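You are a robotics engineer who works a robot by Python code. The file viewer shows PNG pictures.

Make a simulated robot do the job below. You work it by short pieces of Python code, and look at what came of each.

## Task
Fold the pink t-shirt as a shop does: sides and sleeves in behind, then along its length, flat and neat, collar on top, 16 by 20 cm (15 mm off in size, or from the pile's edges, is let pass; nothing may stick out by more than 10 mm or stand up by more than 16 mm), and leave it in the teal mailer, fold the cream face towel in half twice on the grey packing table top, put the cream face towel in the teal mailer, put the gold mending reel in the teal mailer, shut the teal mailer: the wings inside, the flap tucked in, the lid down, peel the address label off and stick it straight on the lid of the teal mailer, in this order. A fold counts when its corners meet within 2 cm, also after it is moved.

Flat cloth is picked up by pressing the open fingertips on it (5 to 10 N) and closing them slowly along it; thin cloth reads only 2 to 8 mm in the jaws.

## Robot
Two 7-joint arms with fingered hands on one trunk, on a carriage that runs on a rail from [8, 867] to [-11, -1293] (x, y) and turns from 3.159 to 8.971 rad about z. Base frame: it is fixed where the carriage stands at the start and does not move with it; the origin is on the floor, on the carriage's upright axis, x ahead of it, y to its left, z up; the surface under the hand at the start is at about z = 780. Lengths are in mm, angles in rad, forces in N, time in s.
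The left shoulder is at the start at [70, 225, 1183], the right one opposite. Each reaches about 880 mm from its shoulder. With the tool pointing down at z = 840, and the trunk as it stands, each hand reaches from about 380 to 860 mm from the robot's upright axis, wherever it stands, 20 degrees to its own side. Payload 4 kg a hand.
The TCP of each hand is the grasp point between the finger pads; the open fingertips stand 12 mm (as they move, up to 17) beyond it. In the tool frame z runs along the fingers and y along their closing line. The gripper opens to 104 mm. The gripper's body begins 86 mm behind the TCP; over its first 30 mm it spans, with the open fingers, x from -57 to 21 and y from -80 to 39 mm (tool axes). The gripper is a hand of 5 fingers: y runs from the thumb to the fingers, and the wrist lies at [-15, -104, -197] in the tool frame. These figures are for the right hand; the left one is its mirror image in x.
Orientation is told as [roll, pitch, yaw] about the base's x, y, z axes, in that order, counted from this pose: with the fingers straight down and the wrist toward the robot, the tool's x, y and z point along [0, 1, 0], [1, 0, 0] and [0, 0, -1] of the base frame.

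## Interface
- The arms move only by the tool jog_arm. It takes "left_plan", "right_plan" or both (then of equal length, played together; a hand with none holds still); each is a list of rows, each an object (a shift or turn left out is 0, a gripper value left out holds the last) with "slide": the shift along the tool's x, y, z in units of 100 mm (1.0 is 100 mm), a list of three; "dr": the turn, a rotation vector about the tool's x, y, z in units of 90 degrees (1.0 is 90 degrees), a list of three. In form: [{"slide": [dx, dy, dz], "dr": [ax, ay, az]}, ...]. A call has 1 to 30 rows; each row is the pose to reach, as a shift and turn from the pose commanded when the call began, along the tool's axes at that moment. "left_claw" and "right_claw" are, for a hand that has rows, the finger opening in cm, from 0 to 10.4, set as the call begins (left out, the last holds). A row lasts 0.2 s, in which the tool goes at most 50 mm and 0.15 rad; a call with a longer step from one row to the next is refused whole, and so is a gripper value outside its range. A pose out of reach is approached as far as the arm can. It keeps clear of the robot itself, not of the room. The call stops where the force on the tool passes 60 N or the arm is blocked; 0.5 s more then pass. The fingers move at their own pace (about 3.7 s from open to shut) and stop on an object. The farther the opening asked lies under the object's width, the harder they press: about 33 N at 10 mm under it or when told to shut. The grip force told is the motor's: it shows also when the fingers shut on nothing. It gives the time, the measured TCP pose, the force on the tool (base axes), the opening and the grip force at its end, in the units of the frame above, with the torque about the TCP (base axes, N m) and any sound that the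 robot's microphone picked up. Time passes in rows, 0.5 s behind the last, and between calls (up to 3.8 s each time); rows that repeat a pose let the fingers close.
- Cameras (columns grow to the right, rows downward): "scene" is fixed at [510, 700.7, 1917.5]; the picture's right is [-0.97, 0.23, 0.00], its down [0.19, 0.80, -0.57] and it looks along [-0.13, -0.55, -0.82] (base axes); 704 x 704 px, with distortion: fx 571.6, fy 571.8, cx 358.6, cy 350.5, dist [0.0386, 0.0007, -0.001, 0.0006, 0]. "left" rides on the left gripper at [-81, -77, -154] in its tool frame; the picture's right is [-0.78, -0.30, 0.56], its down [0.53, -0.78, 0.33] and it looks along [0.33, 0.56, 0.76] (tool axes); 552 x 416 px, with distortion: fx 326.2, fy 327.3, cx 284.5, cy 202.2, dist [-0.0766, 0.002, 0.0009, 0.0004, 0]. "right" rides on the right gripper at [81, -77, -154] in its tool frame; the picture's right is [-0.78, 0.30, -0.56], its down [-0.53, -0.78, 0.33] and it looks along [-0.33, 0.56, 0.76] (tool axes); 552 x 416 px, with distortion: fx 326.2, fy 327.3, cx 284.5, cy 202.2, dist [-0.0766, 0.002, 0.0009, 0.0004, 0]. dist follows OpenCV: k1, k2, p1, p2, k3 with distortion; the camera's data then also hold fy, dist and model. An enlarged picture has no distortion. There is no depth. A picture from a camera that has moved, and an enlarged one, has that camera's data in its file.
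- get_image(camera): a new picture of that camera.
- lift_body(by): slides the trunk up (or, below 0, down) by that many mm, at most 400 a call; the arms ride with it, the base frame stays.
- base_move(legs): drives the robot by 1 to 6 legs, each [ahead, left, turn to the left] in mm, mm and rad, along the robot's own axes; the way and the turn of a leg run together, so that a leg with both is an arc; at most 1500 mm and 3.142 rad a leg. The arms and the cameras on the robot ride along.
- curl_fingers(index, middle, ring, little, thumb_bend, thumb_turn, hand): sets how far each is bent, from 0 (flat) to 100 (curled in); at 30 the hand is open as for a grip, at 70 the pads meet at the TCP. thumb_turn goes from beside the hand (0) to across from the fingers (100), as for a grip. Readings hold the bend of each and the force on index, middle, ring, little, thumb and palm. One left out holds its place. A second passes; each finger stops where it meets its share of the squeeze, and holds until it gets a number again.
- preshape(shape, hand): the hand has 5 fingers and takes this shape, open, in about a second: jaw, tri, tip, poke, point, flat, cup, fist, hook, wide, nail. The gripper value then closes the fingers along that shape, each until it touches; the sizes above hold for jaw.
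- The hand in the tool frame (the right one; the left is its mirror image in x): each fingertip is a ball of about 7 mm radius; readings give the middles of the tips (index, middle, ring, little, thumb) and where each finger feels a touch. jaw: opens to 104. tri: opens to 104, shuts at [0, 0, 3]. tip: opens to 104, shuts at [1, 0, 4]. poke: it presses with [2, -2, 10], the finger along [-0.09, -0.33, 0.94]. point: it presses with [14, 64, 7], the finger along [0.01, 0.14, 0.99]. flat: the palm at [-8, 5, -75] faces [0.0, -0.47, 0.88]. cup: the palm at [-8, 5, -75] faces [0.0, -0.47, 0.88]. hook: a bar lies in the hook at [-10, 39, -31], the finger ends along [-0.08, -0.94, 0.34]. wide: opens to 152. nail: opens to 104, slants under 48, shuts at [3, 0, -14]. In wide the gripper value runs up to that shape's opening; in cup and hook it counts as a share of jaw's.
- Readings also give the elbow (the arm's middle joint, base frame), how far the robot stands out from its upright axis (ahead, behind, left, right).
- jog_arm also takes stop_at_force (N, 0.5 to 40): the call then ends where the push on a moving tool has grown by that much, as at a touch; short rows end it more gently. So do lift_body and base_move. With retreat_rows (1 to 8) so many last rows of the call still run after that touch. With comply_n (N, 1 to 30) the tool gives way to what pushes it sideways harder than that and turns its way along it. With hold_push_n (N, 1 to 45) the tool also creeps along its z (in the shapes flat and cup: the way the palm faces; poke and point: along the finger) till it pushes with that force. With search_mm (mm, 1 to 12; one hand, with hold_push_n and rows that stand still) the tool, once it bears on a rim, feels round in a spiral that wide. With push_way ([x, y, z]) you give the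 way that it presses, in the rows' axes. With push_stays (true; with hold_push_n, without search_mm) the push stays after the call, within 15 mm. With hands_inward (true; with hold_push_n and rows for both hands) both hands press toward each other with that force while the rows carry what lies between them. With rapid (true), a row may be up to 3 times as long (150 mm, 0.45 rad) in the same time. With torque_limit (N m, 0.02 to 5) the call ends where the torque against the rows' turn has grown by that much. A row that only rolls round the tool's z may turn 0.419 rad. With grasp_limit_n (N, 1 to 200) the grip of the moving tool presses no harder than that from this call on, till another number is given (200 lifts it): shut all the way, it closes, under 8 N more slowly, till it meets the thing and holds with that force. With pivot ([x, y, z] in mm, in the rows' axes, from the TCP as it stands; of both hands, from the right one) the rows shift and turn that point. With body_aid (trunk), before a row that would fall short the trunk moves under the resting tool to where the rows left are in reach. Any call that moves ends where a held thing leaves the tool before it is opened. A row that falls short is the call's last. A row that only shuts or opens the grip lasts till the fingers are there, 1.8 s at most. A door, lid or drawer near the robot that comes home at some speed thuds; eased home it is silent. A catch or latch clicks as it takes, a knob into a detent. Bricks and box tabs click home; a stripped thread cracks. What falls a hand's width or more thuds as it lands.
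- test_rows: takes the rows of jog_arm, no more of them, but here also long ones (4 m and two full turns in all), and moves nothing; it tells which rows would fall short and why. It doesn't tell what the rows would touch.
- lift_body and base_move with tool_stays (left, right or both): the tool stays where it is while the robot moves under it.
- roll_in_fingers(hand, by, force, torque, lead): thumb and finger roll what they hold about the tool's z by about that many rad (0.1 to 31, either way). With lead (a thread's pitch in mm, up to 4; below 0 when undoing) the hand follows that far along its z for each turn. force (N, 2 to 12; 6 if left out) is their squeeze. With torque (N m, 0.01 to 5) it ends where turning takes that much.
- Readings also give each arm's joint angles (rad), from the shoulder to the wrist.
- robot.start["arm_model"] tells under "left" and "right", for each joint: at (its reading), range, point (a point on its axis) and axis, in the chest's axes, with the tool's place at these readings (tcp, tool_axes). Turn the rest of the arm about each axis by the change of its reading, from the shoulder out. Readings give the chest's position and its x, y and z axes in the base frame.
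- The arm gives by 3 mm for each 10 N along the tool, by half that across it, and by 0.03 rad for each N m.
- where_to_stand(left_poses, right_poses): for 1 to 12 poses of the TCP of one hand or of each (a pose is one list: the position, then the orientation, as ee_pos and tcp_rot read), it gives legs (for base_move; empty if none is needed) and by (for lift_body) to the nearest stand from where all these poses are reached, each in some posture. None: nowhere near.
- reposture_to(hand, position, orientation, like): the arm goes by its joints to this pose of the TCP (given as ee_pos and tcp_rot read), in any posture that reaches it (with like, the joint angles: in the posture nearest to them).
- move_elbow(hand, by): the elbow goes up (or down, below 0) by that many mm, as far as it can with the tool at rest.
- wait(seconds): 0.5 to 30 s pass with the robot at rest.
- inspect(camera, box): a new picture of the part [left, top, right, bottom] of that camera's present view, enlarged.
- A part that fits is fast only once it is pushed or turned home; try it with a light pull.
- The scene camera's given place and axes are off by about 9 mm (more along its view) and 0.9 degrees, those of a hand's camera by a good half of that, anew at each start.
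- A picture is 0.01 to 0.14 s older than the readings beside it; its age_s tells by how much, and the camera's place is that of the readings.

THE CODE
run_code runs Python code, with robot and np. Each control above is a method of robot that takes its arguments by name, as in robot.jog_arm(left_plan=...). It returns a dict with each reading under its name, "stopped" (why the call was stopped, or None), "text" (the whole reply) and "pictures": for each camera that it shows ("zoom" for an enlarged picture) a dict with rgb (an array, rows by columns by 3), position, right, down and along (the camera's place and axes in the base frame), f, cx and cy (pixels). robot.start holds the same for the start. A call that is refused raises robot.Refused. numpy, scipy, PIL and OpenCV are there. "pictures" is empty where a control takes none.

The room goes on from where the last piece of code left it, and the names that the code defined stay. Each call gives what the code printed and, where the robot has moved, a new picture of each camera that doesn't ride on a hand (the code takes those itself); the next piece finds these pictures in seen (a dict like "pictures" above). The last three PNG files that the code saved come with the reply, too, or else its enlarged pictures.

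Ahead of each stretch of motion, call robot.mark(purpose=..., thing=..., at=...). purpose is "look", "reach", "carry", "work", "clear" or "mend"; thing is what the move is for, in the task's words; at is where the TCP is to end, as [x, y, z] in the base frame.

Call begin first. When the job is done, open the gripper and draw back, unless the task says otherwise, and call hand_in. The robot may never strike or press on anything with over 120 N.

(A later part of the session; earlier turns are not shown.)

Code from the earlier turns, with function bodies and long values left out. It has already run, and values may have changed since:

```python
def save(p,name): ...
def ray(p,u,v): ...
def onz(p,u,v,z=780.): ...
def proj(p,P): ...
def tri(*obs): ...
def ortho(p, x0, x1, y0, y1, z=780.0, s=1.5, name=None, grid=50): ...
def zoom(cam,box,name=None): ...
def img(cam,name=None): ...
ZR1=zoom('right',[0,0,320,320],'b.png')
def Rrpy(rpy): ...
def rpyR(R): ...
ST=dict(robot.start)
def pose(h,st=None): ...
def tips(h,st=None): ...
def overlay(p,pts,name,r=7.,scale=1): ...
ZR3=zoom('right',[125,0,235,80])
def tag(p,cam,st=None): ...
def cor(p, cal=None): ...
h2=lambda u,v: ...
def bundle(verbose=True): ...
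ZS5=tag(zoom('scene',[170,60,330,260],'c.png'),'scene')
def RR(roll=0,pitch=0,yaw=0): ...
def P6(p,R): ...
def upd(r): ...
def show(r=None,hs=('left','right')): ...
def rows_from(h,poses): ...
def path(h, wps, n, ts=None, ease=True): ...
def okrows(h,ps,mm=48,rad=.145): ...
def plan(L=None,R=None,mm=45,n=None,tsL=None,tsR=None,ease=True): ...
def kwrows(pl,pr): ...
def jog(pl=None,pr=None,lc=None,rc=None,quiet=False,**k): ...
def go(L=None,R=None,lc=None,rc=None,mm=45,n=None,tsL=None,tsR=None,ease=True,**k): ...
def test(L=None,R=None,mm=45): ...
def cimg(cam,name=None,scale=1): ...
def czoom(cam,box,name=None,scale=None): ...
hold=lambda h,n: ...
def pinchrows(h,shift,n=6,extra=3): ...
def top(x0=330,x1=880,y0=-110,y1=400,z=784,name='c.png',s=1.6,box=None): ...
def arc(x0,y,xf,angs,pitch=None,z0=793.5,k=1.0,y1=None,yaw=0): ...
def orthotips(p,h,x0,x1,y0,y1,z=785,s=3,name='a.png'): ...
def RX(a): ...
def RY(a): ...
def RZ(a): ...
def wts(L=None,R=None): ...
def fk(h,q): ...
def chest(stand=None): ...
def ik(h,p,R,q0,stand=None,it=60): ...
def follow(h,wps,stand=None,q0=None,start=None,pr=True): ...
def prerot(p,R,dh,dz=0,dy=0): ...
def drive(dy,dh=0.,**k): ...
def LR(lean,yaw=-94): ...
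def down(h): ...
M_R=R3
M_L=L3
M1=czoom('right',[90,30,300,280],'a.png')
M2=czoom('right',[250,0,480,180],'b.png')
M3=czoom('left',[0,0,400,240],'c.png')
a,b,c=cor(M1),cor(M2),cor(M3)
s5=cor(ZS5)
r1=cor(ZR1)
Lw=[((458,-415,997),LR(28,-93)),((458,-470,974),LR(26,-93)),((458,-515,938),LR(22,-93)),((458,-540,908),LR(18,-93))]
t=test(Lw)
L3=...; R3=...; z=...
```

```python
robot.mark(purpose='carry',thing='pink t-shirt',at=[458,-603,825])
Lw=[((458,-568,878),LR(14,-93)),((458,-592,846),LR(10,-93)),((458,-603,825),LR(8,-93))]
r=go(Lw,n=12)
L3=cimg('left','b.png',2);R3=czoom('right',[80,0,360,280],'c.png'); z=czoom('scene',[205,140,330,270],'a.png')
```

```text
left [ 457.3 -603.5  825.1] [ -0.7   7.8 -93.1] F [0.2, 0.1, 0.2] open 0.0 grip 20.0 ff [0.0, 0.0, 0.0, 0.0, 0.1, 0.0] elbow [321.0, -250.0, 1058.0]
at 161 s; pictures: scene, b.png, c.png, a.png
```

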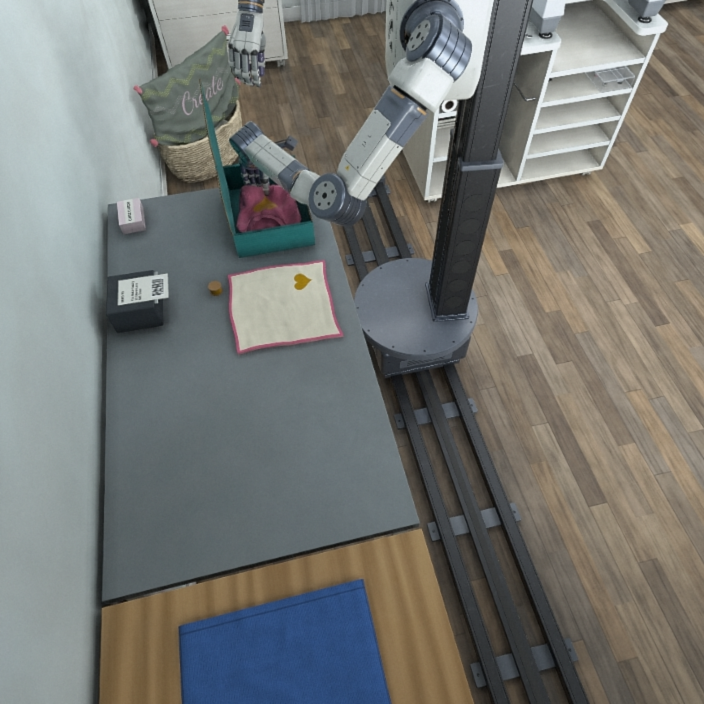

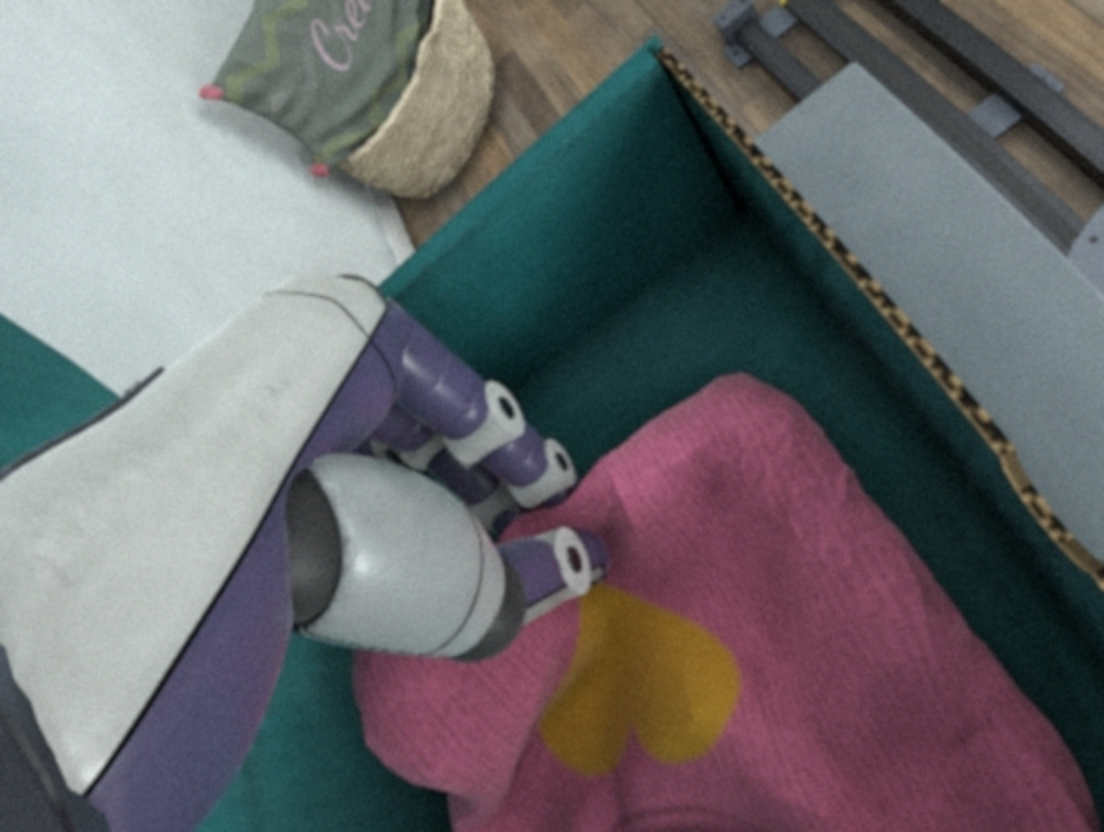

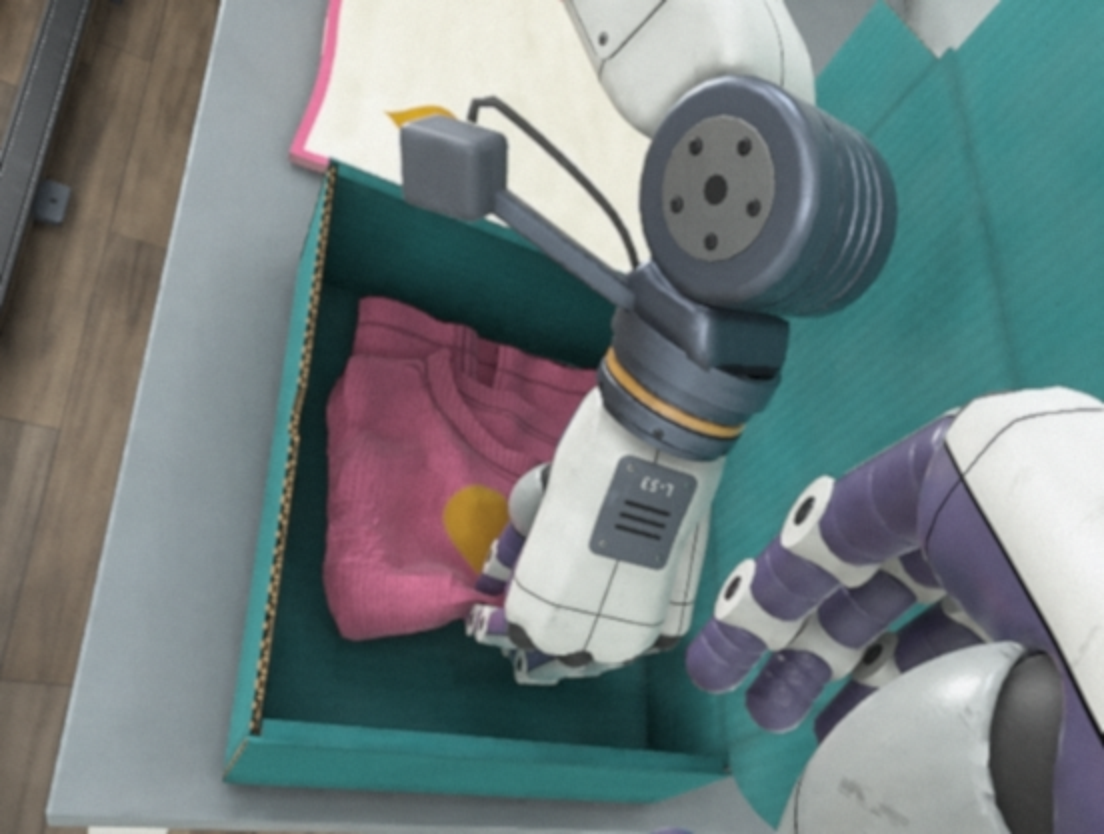

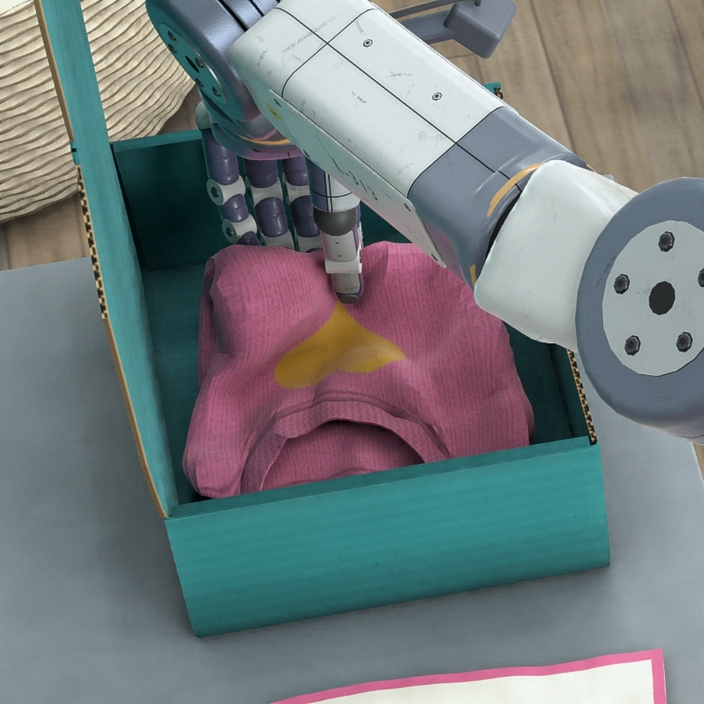

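```python
robot.mark(purpose='carry',thing='pink t-shirt',at=[458,-606,801])
r=go([((458,-606,801.5),LR(5,-93))],n=5)
robot.mark(purpose='clear',thing='pink t-shirt',at=[458,-590,900])
r=upd(robot.curl_fingers(hand='left',index=42,middle=42,ring=42,little=42)); show(r,['left']); print(tips('left'))
R3=czoom('right',[80,0,360,280],'c.png')
r=go([((458,-605,835),LR(5,-93)),((450,-560,930),LR(0,-80))],n=7,tsL=[.35,1])
L3=cimg('left','b.png',2); z=czoom('scene',[205,140,330,270],'a.png')
```

```text
left [ 458.2 -606.   801.8] [ -0.3   5.5 -93.2] F [0.0, -0.1, 2.6] open 0.0 grip 20.3 ff [0.0, 0.0, 0.0, 0.0, 0.0, 0.0] elbow [312.0, -251.0, 1050.0]
left [ 458.1 -605.6  801.2] [ -0.4   5.4 -93.2] F [0.0, 0.3, 0.3] open 8.9 grip 0.0 ff [0.1, 0.0, 0.1, 0.0, 0.1, 0.1] elbow [312.0, -251.0, 1050.0]
[[ 450.9 -640.6  790.7]
 [ 468.  -636.7  793.1]
 [ 482.8 -633.1  797.2]
 [ 503.7 -646.3  808.2]
 [ 453.9 -626.2  809.4]]
left [ 449.2 -559.1  930.5] [  0.1  -0.3 -79.9] F [-0.2, 0.2, -0.1] open 12.4 grip 0.1 ff [0.0, 0.0, 0.0, 0.0, 0.0, 0.1] elbow [302.0, -170.0, 1081.0]
at 167 s; pictures: scene, c.png, b.png, a.png
```

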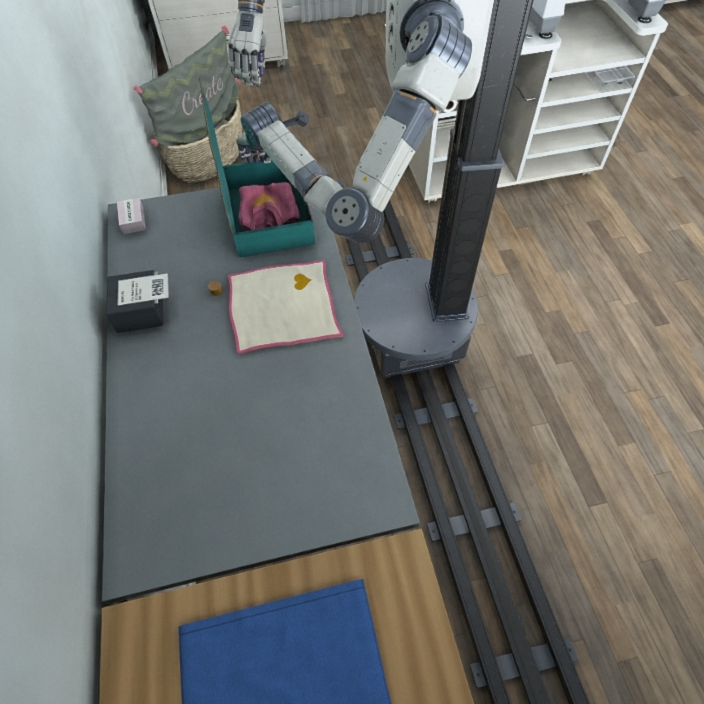

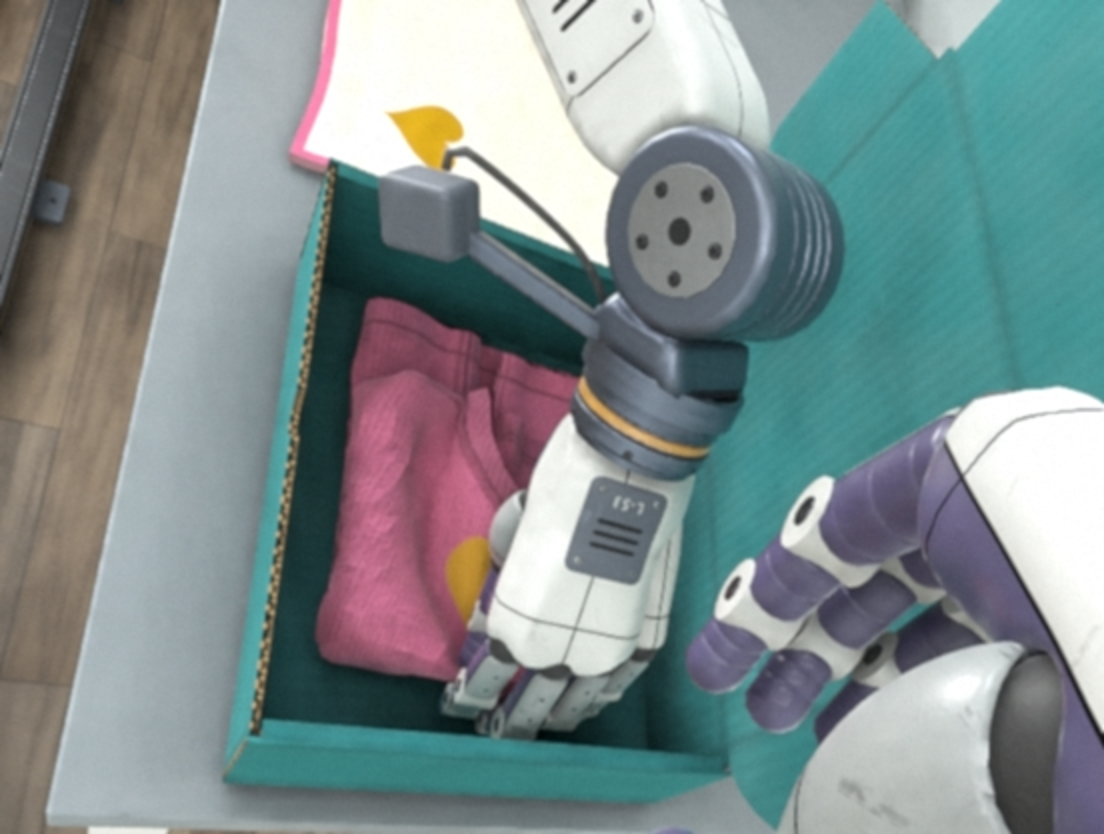

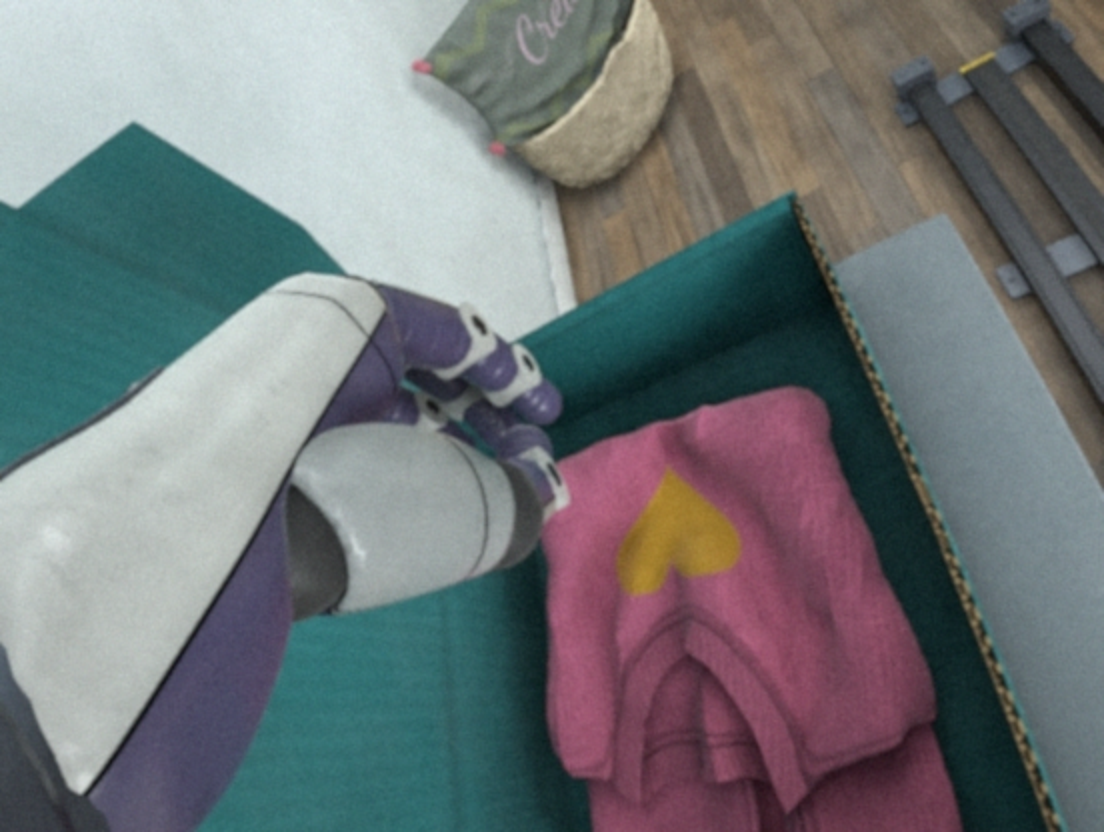

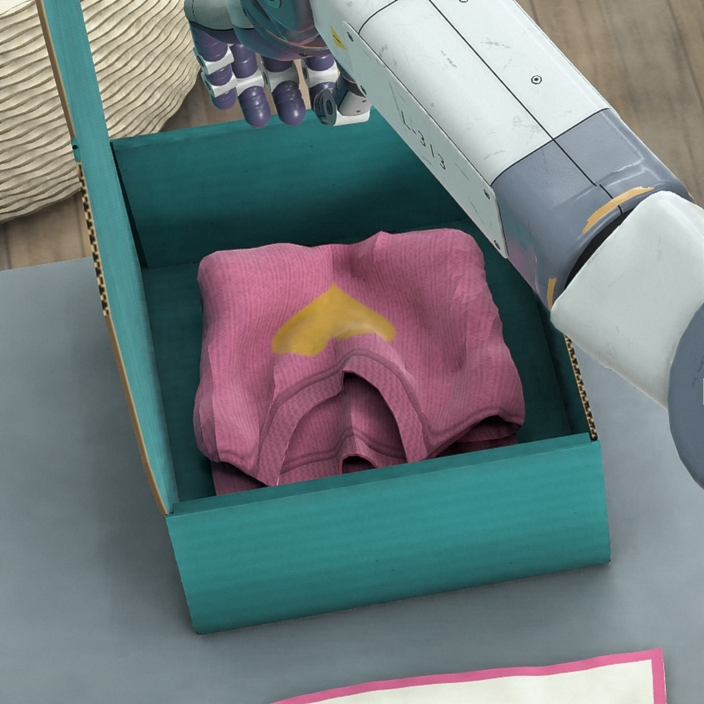

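```python
Za=czoom('left',[255,180,495,416],'a.png'); Zb=czoom('right',[105,70,275,240],'b.png'); Zc=czoom('scene',[230,170,310,240],'c.png')
print(ST['left_fingertips'])
```

```text
[[-6.3, 42.4, 3.8], [11.5, 43.5, 4.8], [27.9, 44.5, 0.0], [41.8, 43.1, -13.4], [-2.3, 21.3, -12.2]]
at 167 s; pictures: a.png, b.png, c.png
```

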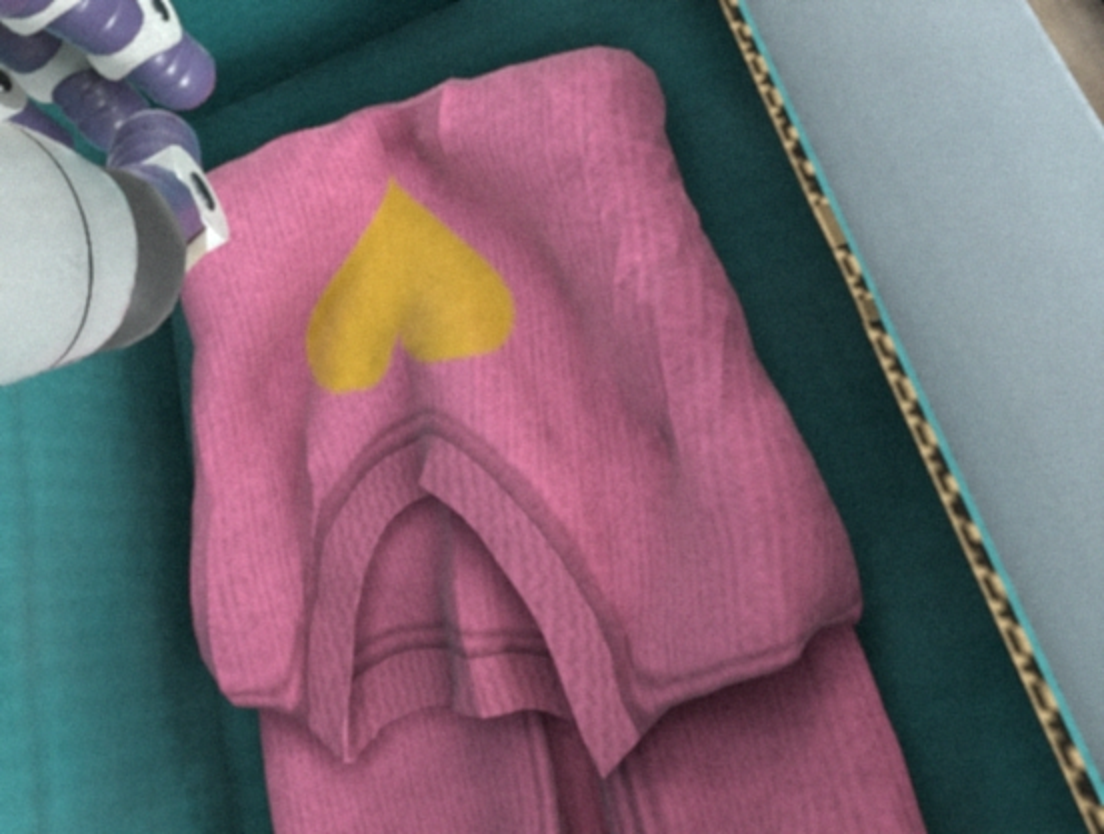

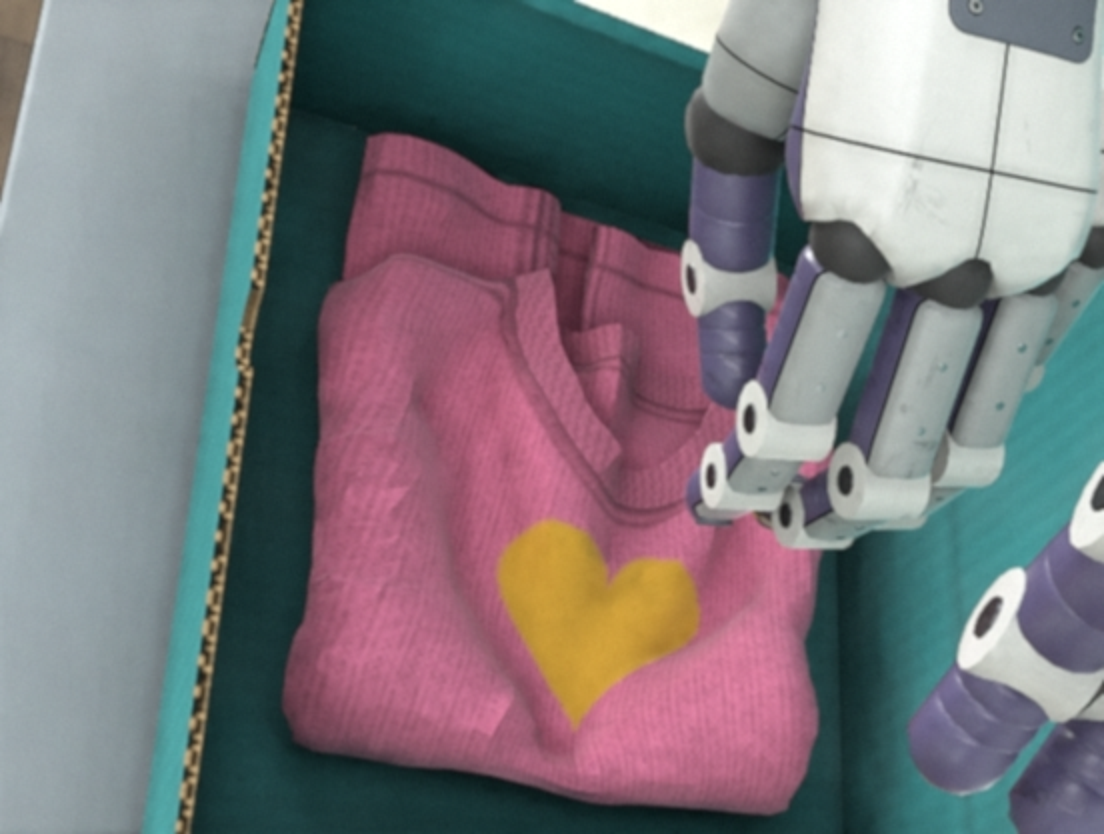

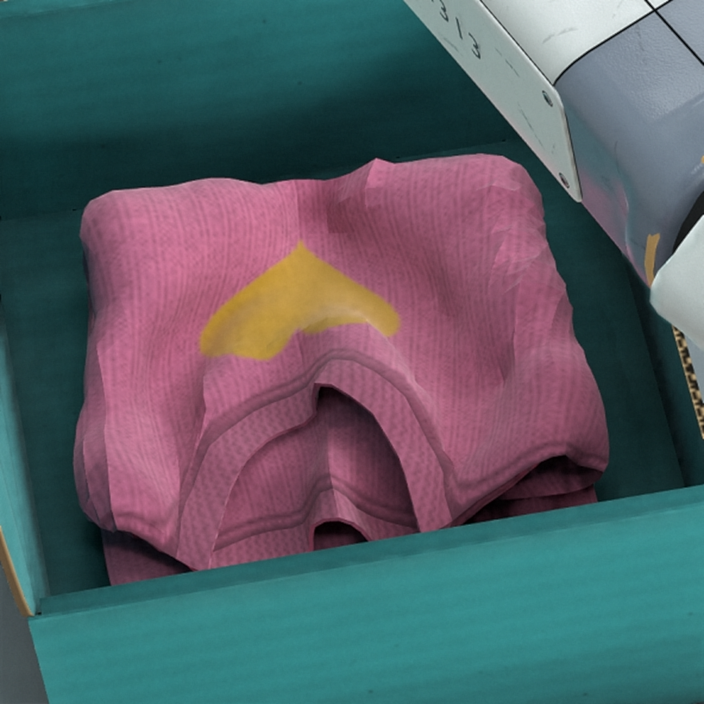

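```python
a,b,c=cor(Za),cor(Zb),cor(Zc)
F={'heart tip':[(a,*h2(393,177)),(b,*h2(576,731)),(c,301,240)],'heart notch':[(a,*h2(400,338)),(b,*h2(610,584))],
'neck front':[(a,*h2(422,484)),(b,*h2(620,446)),(c,316,383)],'collar near tip':[(a,*h2(605,778)),(b,*h2(549,270))],
'back neck ridge':[(a,*h2(450,705)),(b,*h2(621,324)),(c,322,519)],'fold peak':[(a,*h2(447,80)),(b,*h2(491,736)),(c,377,159)],
'near shoulder top':[(a,*h2(800,648)),(b,*h2(402,254)),(c,560,452)],'near shoulder corner':[(a,*h2(860,615)),(b,*h2(330,288)),(c,606,470)],
'far shoulder':[(a,*h2(228,700)),(c,110,532)]}
for k,v in F.items(): print(k,*tri(*v))
print('far collar tip',onz(a,*h2(348,764),803),'hem near',onz(b,*h2(368,137),795),'hem mid',onz(b,*h2(580,217),788))
orthotips(Za,[],350,570,-690,-410,z=808,name='a.png',s=3);orthotips(Zb,[],350,570,-690,-410,z=808,name='b.png',s=3)
```

```text
heart tip [ 462.  -621.6  801.3] [1.6, 1.0, 1.3]
heart notch [ 471.5 -574.1  802.3] [0.6, 0.6]
neck front [ 467.4 -534.5  818.8] [1.3, 0.9, 0.7]
collar near tip [ 448.1 -468.1  802.9] [0.5, 0.5]
back neck ridge [ 473.7 -485.6  809.9] [4.2, 4.1, 0.7]
fold peak [ 432.6 -633.2  819.7] [0.8, 0.2, 0.8]
near shoulder top [ 398.7 -487.4  817.3] [0.9, 1.1, 0.2]
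near shoulder corner [ 385.2 -492.6  800.8] [2.6, 1.9, 1.2]
far shoulder [ 538.5 -494.7  810.9] [1.0, 1.0]
far collar tip [ 511.9 -477.   803. ] hem near [ 391.2 -432.6  795. ] hem mid [ 461.9 -432.7  788. ]
at 167 s; pictures: a.png, b.png
```

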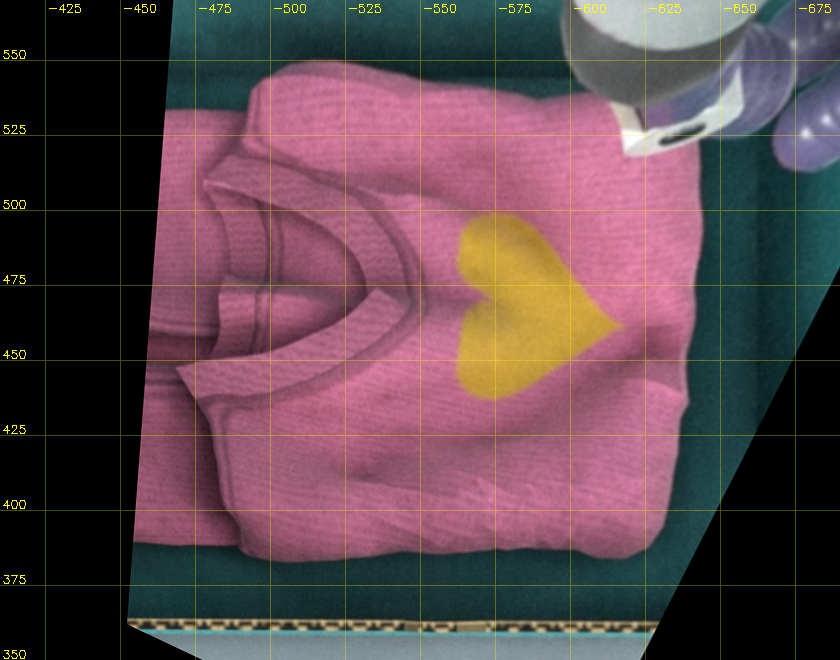

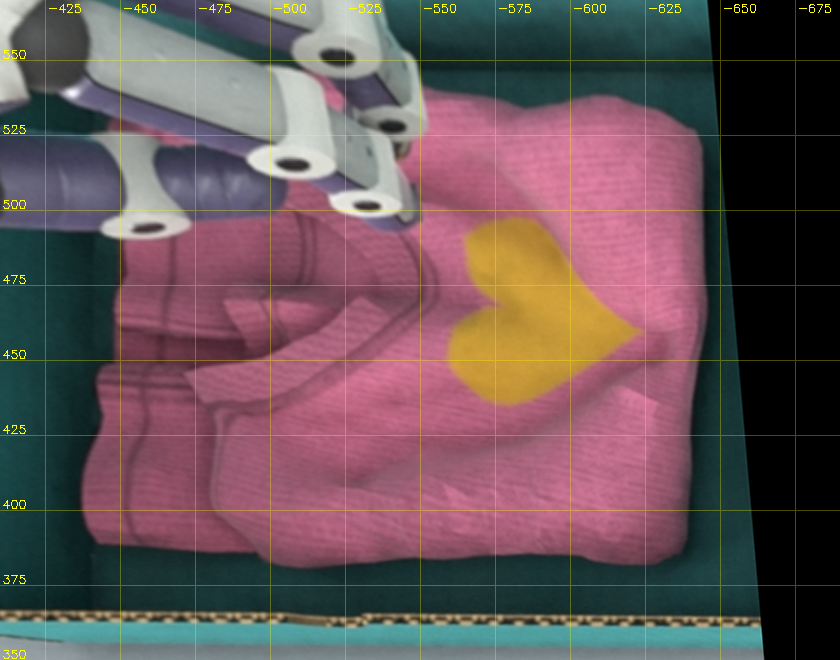

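```python
robot.mark(purpose='mend',thing='pink t-shirt',at=[463,-514,803])
Lw=[((455,-530,915),RR(0,0,-30)),((463,-514,850),RR(0,0,0))]
t=test(Lw)
if 'every row' in t['text']:
    r=go(Lw,lc=92,n=16); print(tips('left'))
    L3=cimg('left','b.png',2); orthotips(L3,['left'],350,570,-690,-410,z=808,name='a.png',s=3); R3=czoom('right',[80,0,360,280],'c.png')
```

```text
13 every row is in reach
left fingertips at the last pose, as now bent (base frame): [[506.0, -520.0, 846.0], [506.0, -503.0, 846.0], [507.0, -486.0, 850.0], [507.0, -472.0, 863.0], [484.0, -517.0, 861.0]]
left [ 463.4 -514.6  849.6] [0.  0.2 0.2] F [-0.2, 0.0, 0.2] open 93.4 grip 0.0 ff [0.1, 0.0, 0.1, 0.0, 0.0, 0.0] elbow [201.0, -226.0, 995.0]
[[ 516.3 -520.2  845.3]
 [ 515.6 -503.5  845.3]
 [ 516.9 -486.8  848.8]
 [ 513.8 -472.4  865.4]
 [ 409.5 -514.1  846.9]]
at 171 s; pictures: scene, b.png, a.png, c.png
```

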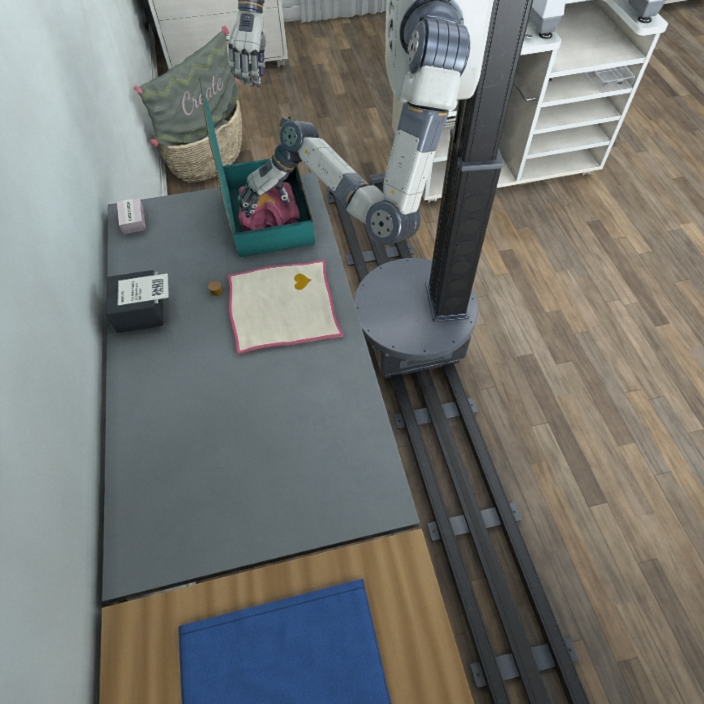

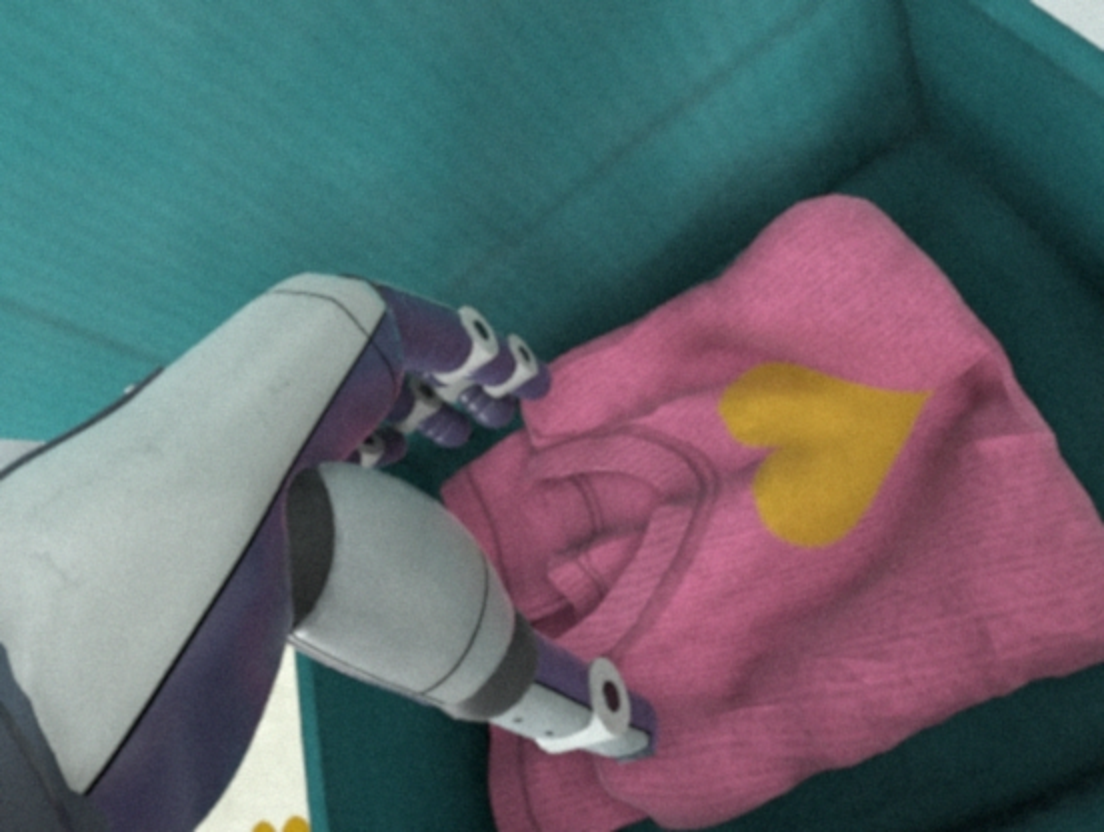

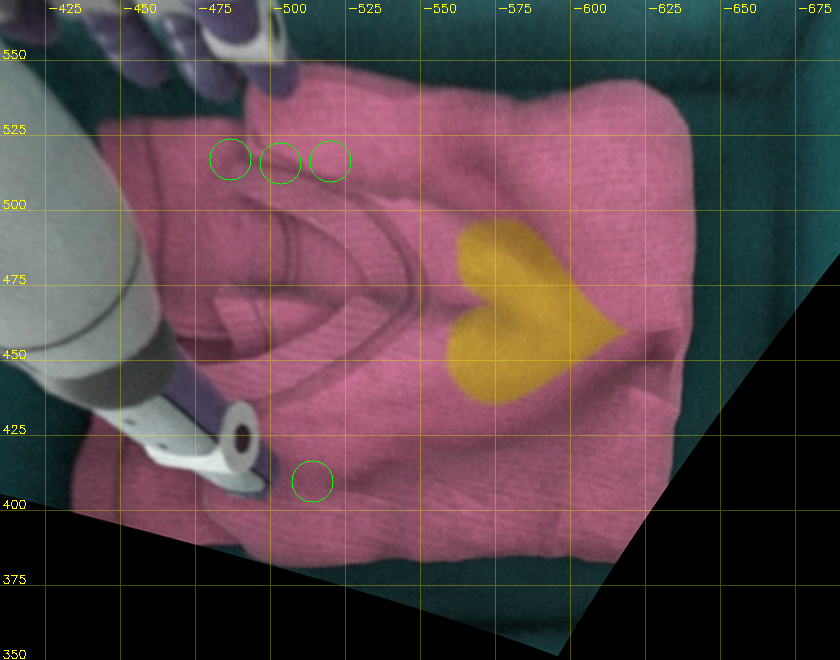

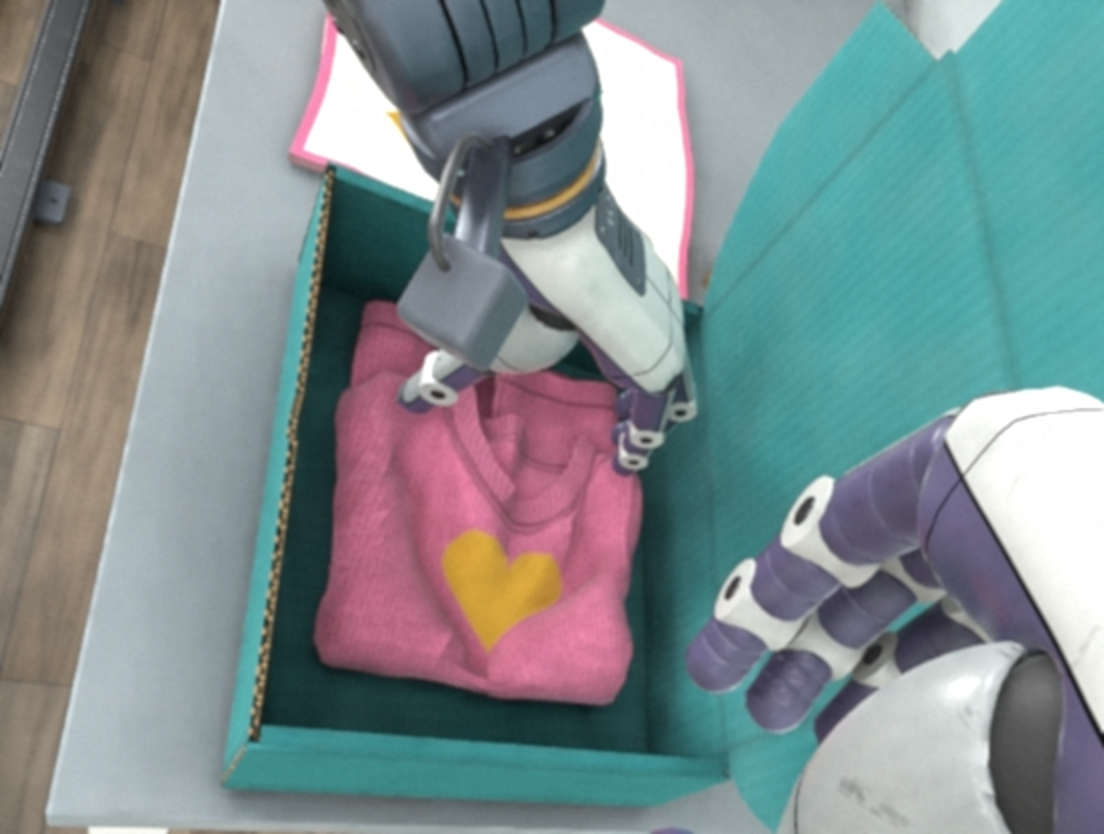

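```python
r=go([((463,-517,806),RR())],mm=14,quiet=True)
r=jog(hold('left',4),None,hold_push_n=4); print(tips('left'))
p0,R0_=pose('left')
r=jog([(p0+np.array([-5,28,0])*min(1,(i+1)/8),R0_) for i in range(9)],None,hold_push_n=3.5)
L3=cimg('left','b.png',2); orthotips(L3,['left'],350,570,-690,-410,z=808,name='a.png',s=3); R3=czoom('right',[80,0,360,280],'c.png')
```

```text
left [ 462.9 -516.6  803.1] [ 0.  -0.2 -0.3] F [-0.2, 0.3, 1.4] open 90.6 grip 0.1 ff [0.1, 0.0, 0.1, 0.1, 0.0, 0.0] elbow [189.0, -229.0, 990.0]
[[ 515.2 -522.6  799.6]
 [ 515.3 -506.   799.2]
 [ 516.6 -489.3  802.7]
 [ 514.1 -473.7  819.8]
 [ 409.  -515.6  800. ]]
left [ 458.3 -489.3  800.8] [-0.1 -0.3 -0.4] F [0.3, -1.7, 3.7] open 91.5 grip 0.0 ff [0.1, 0.0, 0.0, 0.0, 0.1, 0.1] elbow [179.0, -204.0, 997.0]
at 176 s; pictures: scene, b.png, a.png, c.png
```

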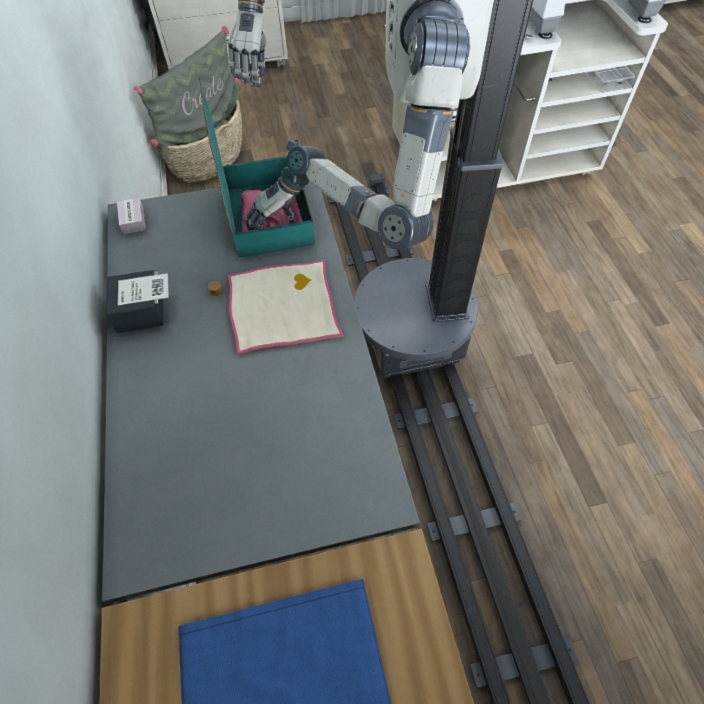

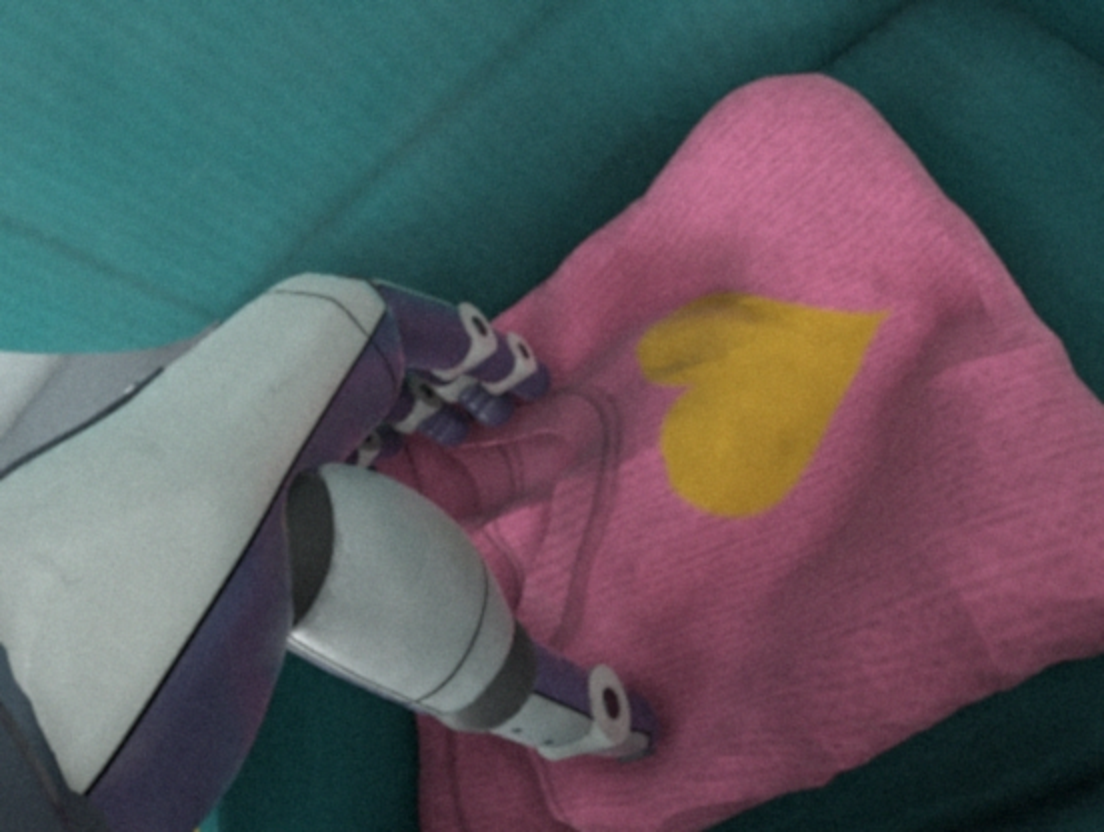

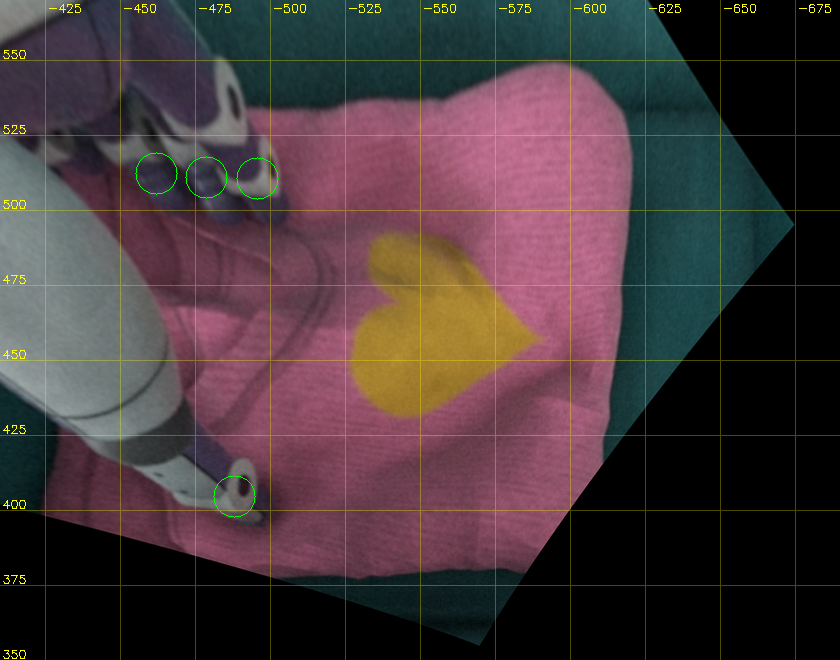

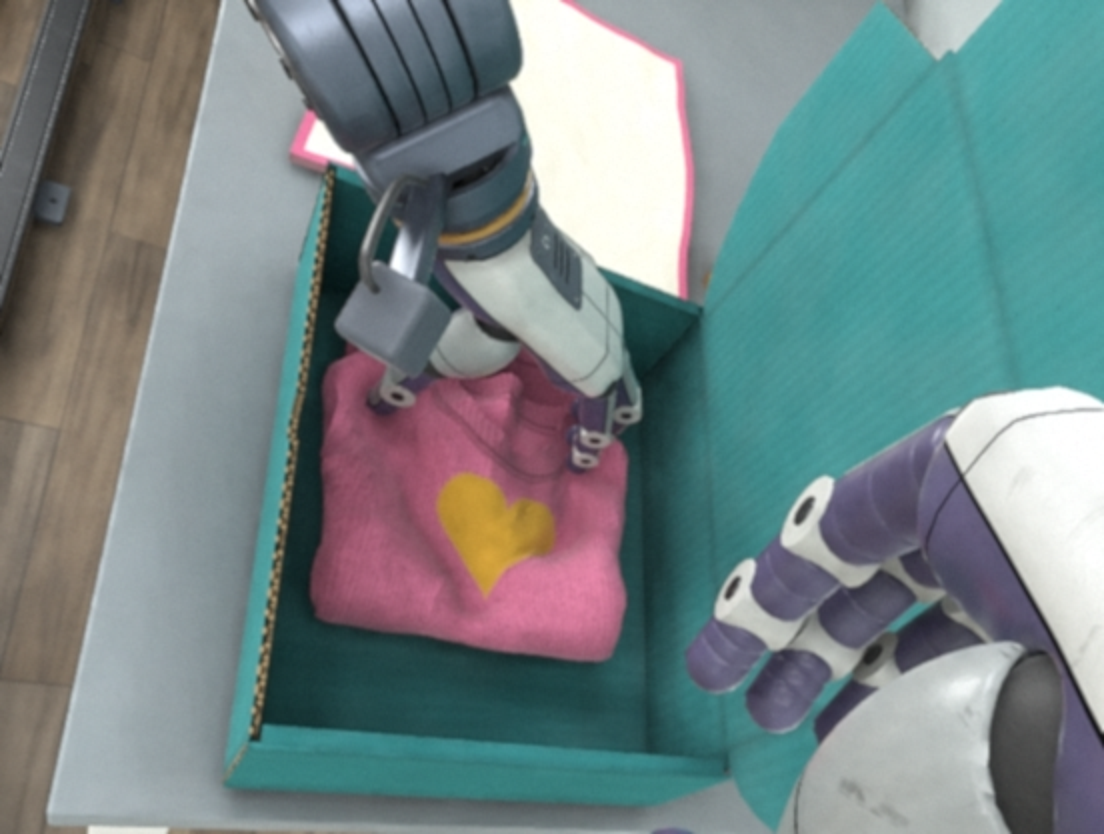

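```python
robot.mark(purpose='clear',thing='pink t-shirt',at=[455,-540,900])
r=go([((458,-490,840),RR()),((452,-540,905),RR())],n=6,tsL=[.45,1])
L3=cimg('left','b.png',2); orthotips(L3,['left'],350,570,-690,-400,z=808,name='a.png',s=3); R3=czoom('right',[80,0,360,280],'c.png')
```

```text
left [ 451.6 -538.7  903.1] [ 0.  -0.3  0.1] F [-0.2, 0.2, 0.0] open 91.8 grip 0.2 ff [0.0, 0.1, 0.0, 0.0, 0.0, 0.1] elbow [214.9, -252.0, 992.0]
at 178 s; pictures: scene, b.png, a.png, c.png
```

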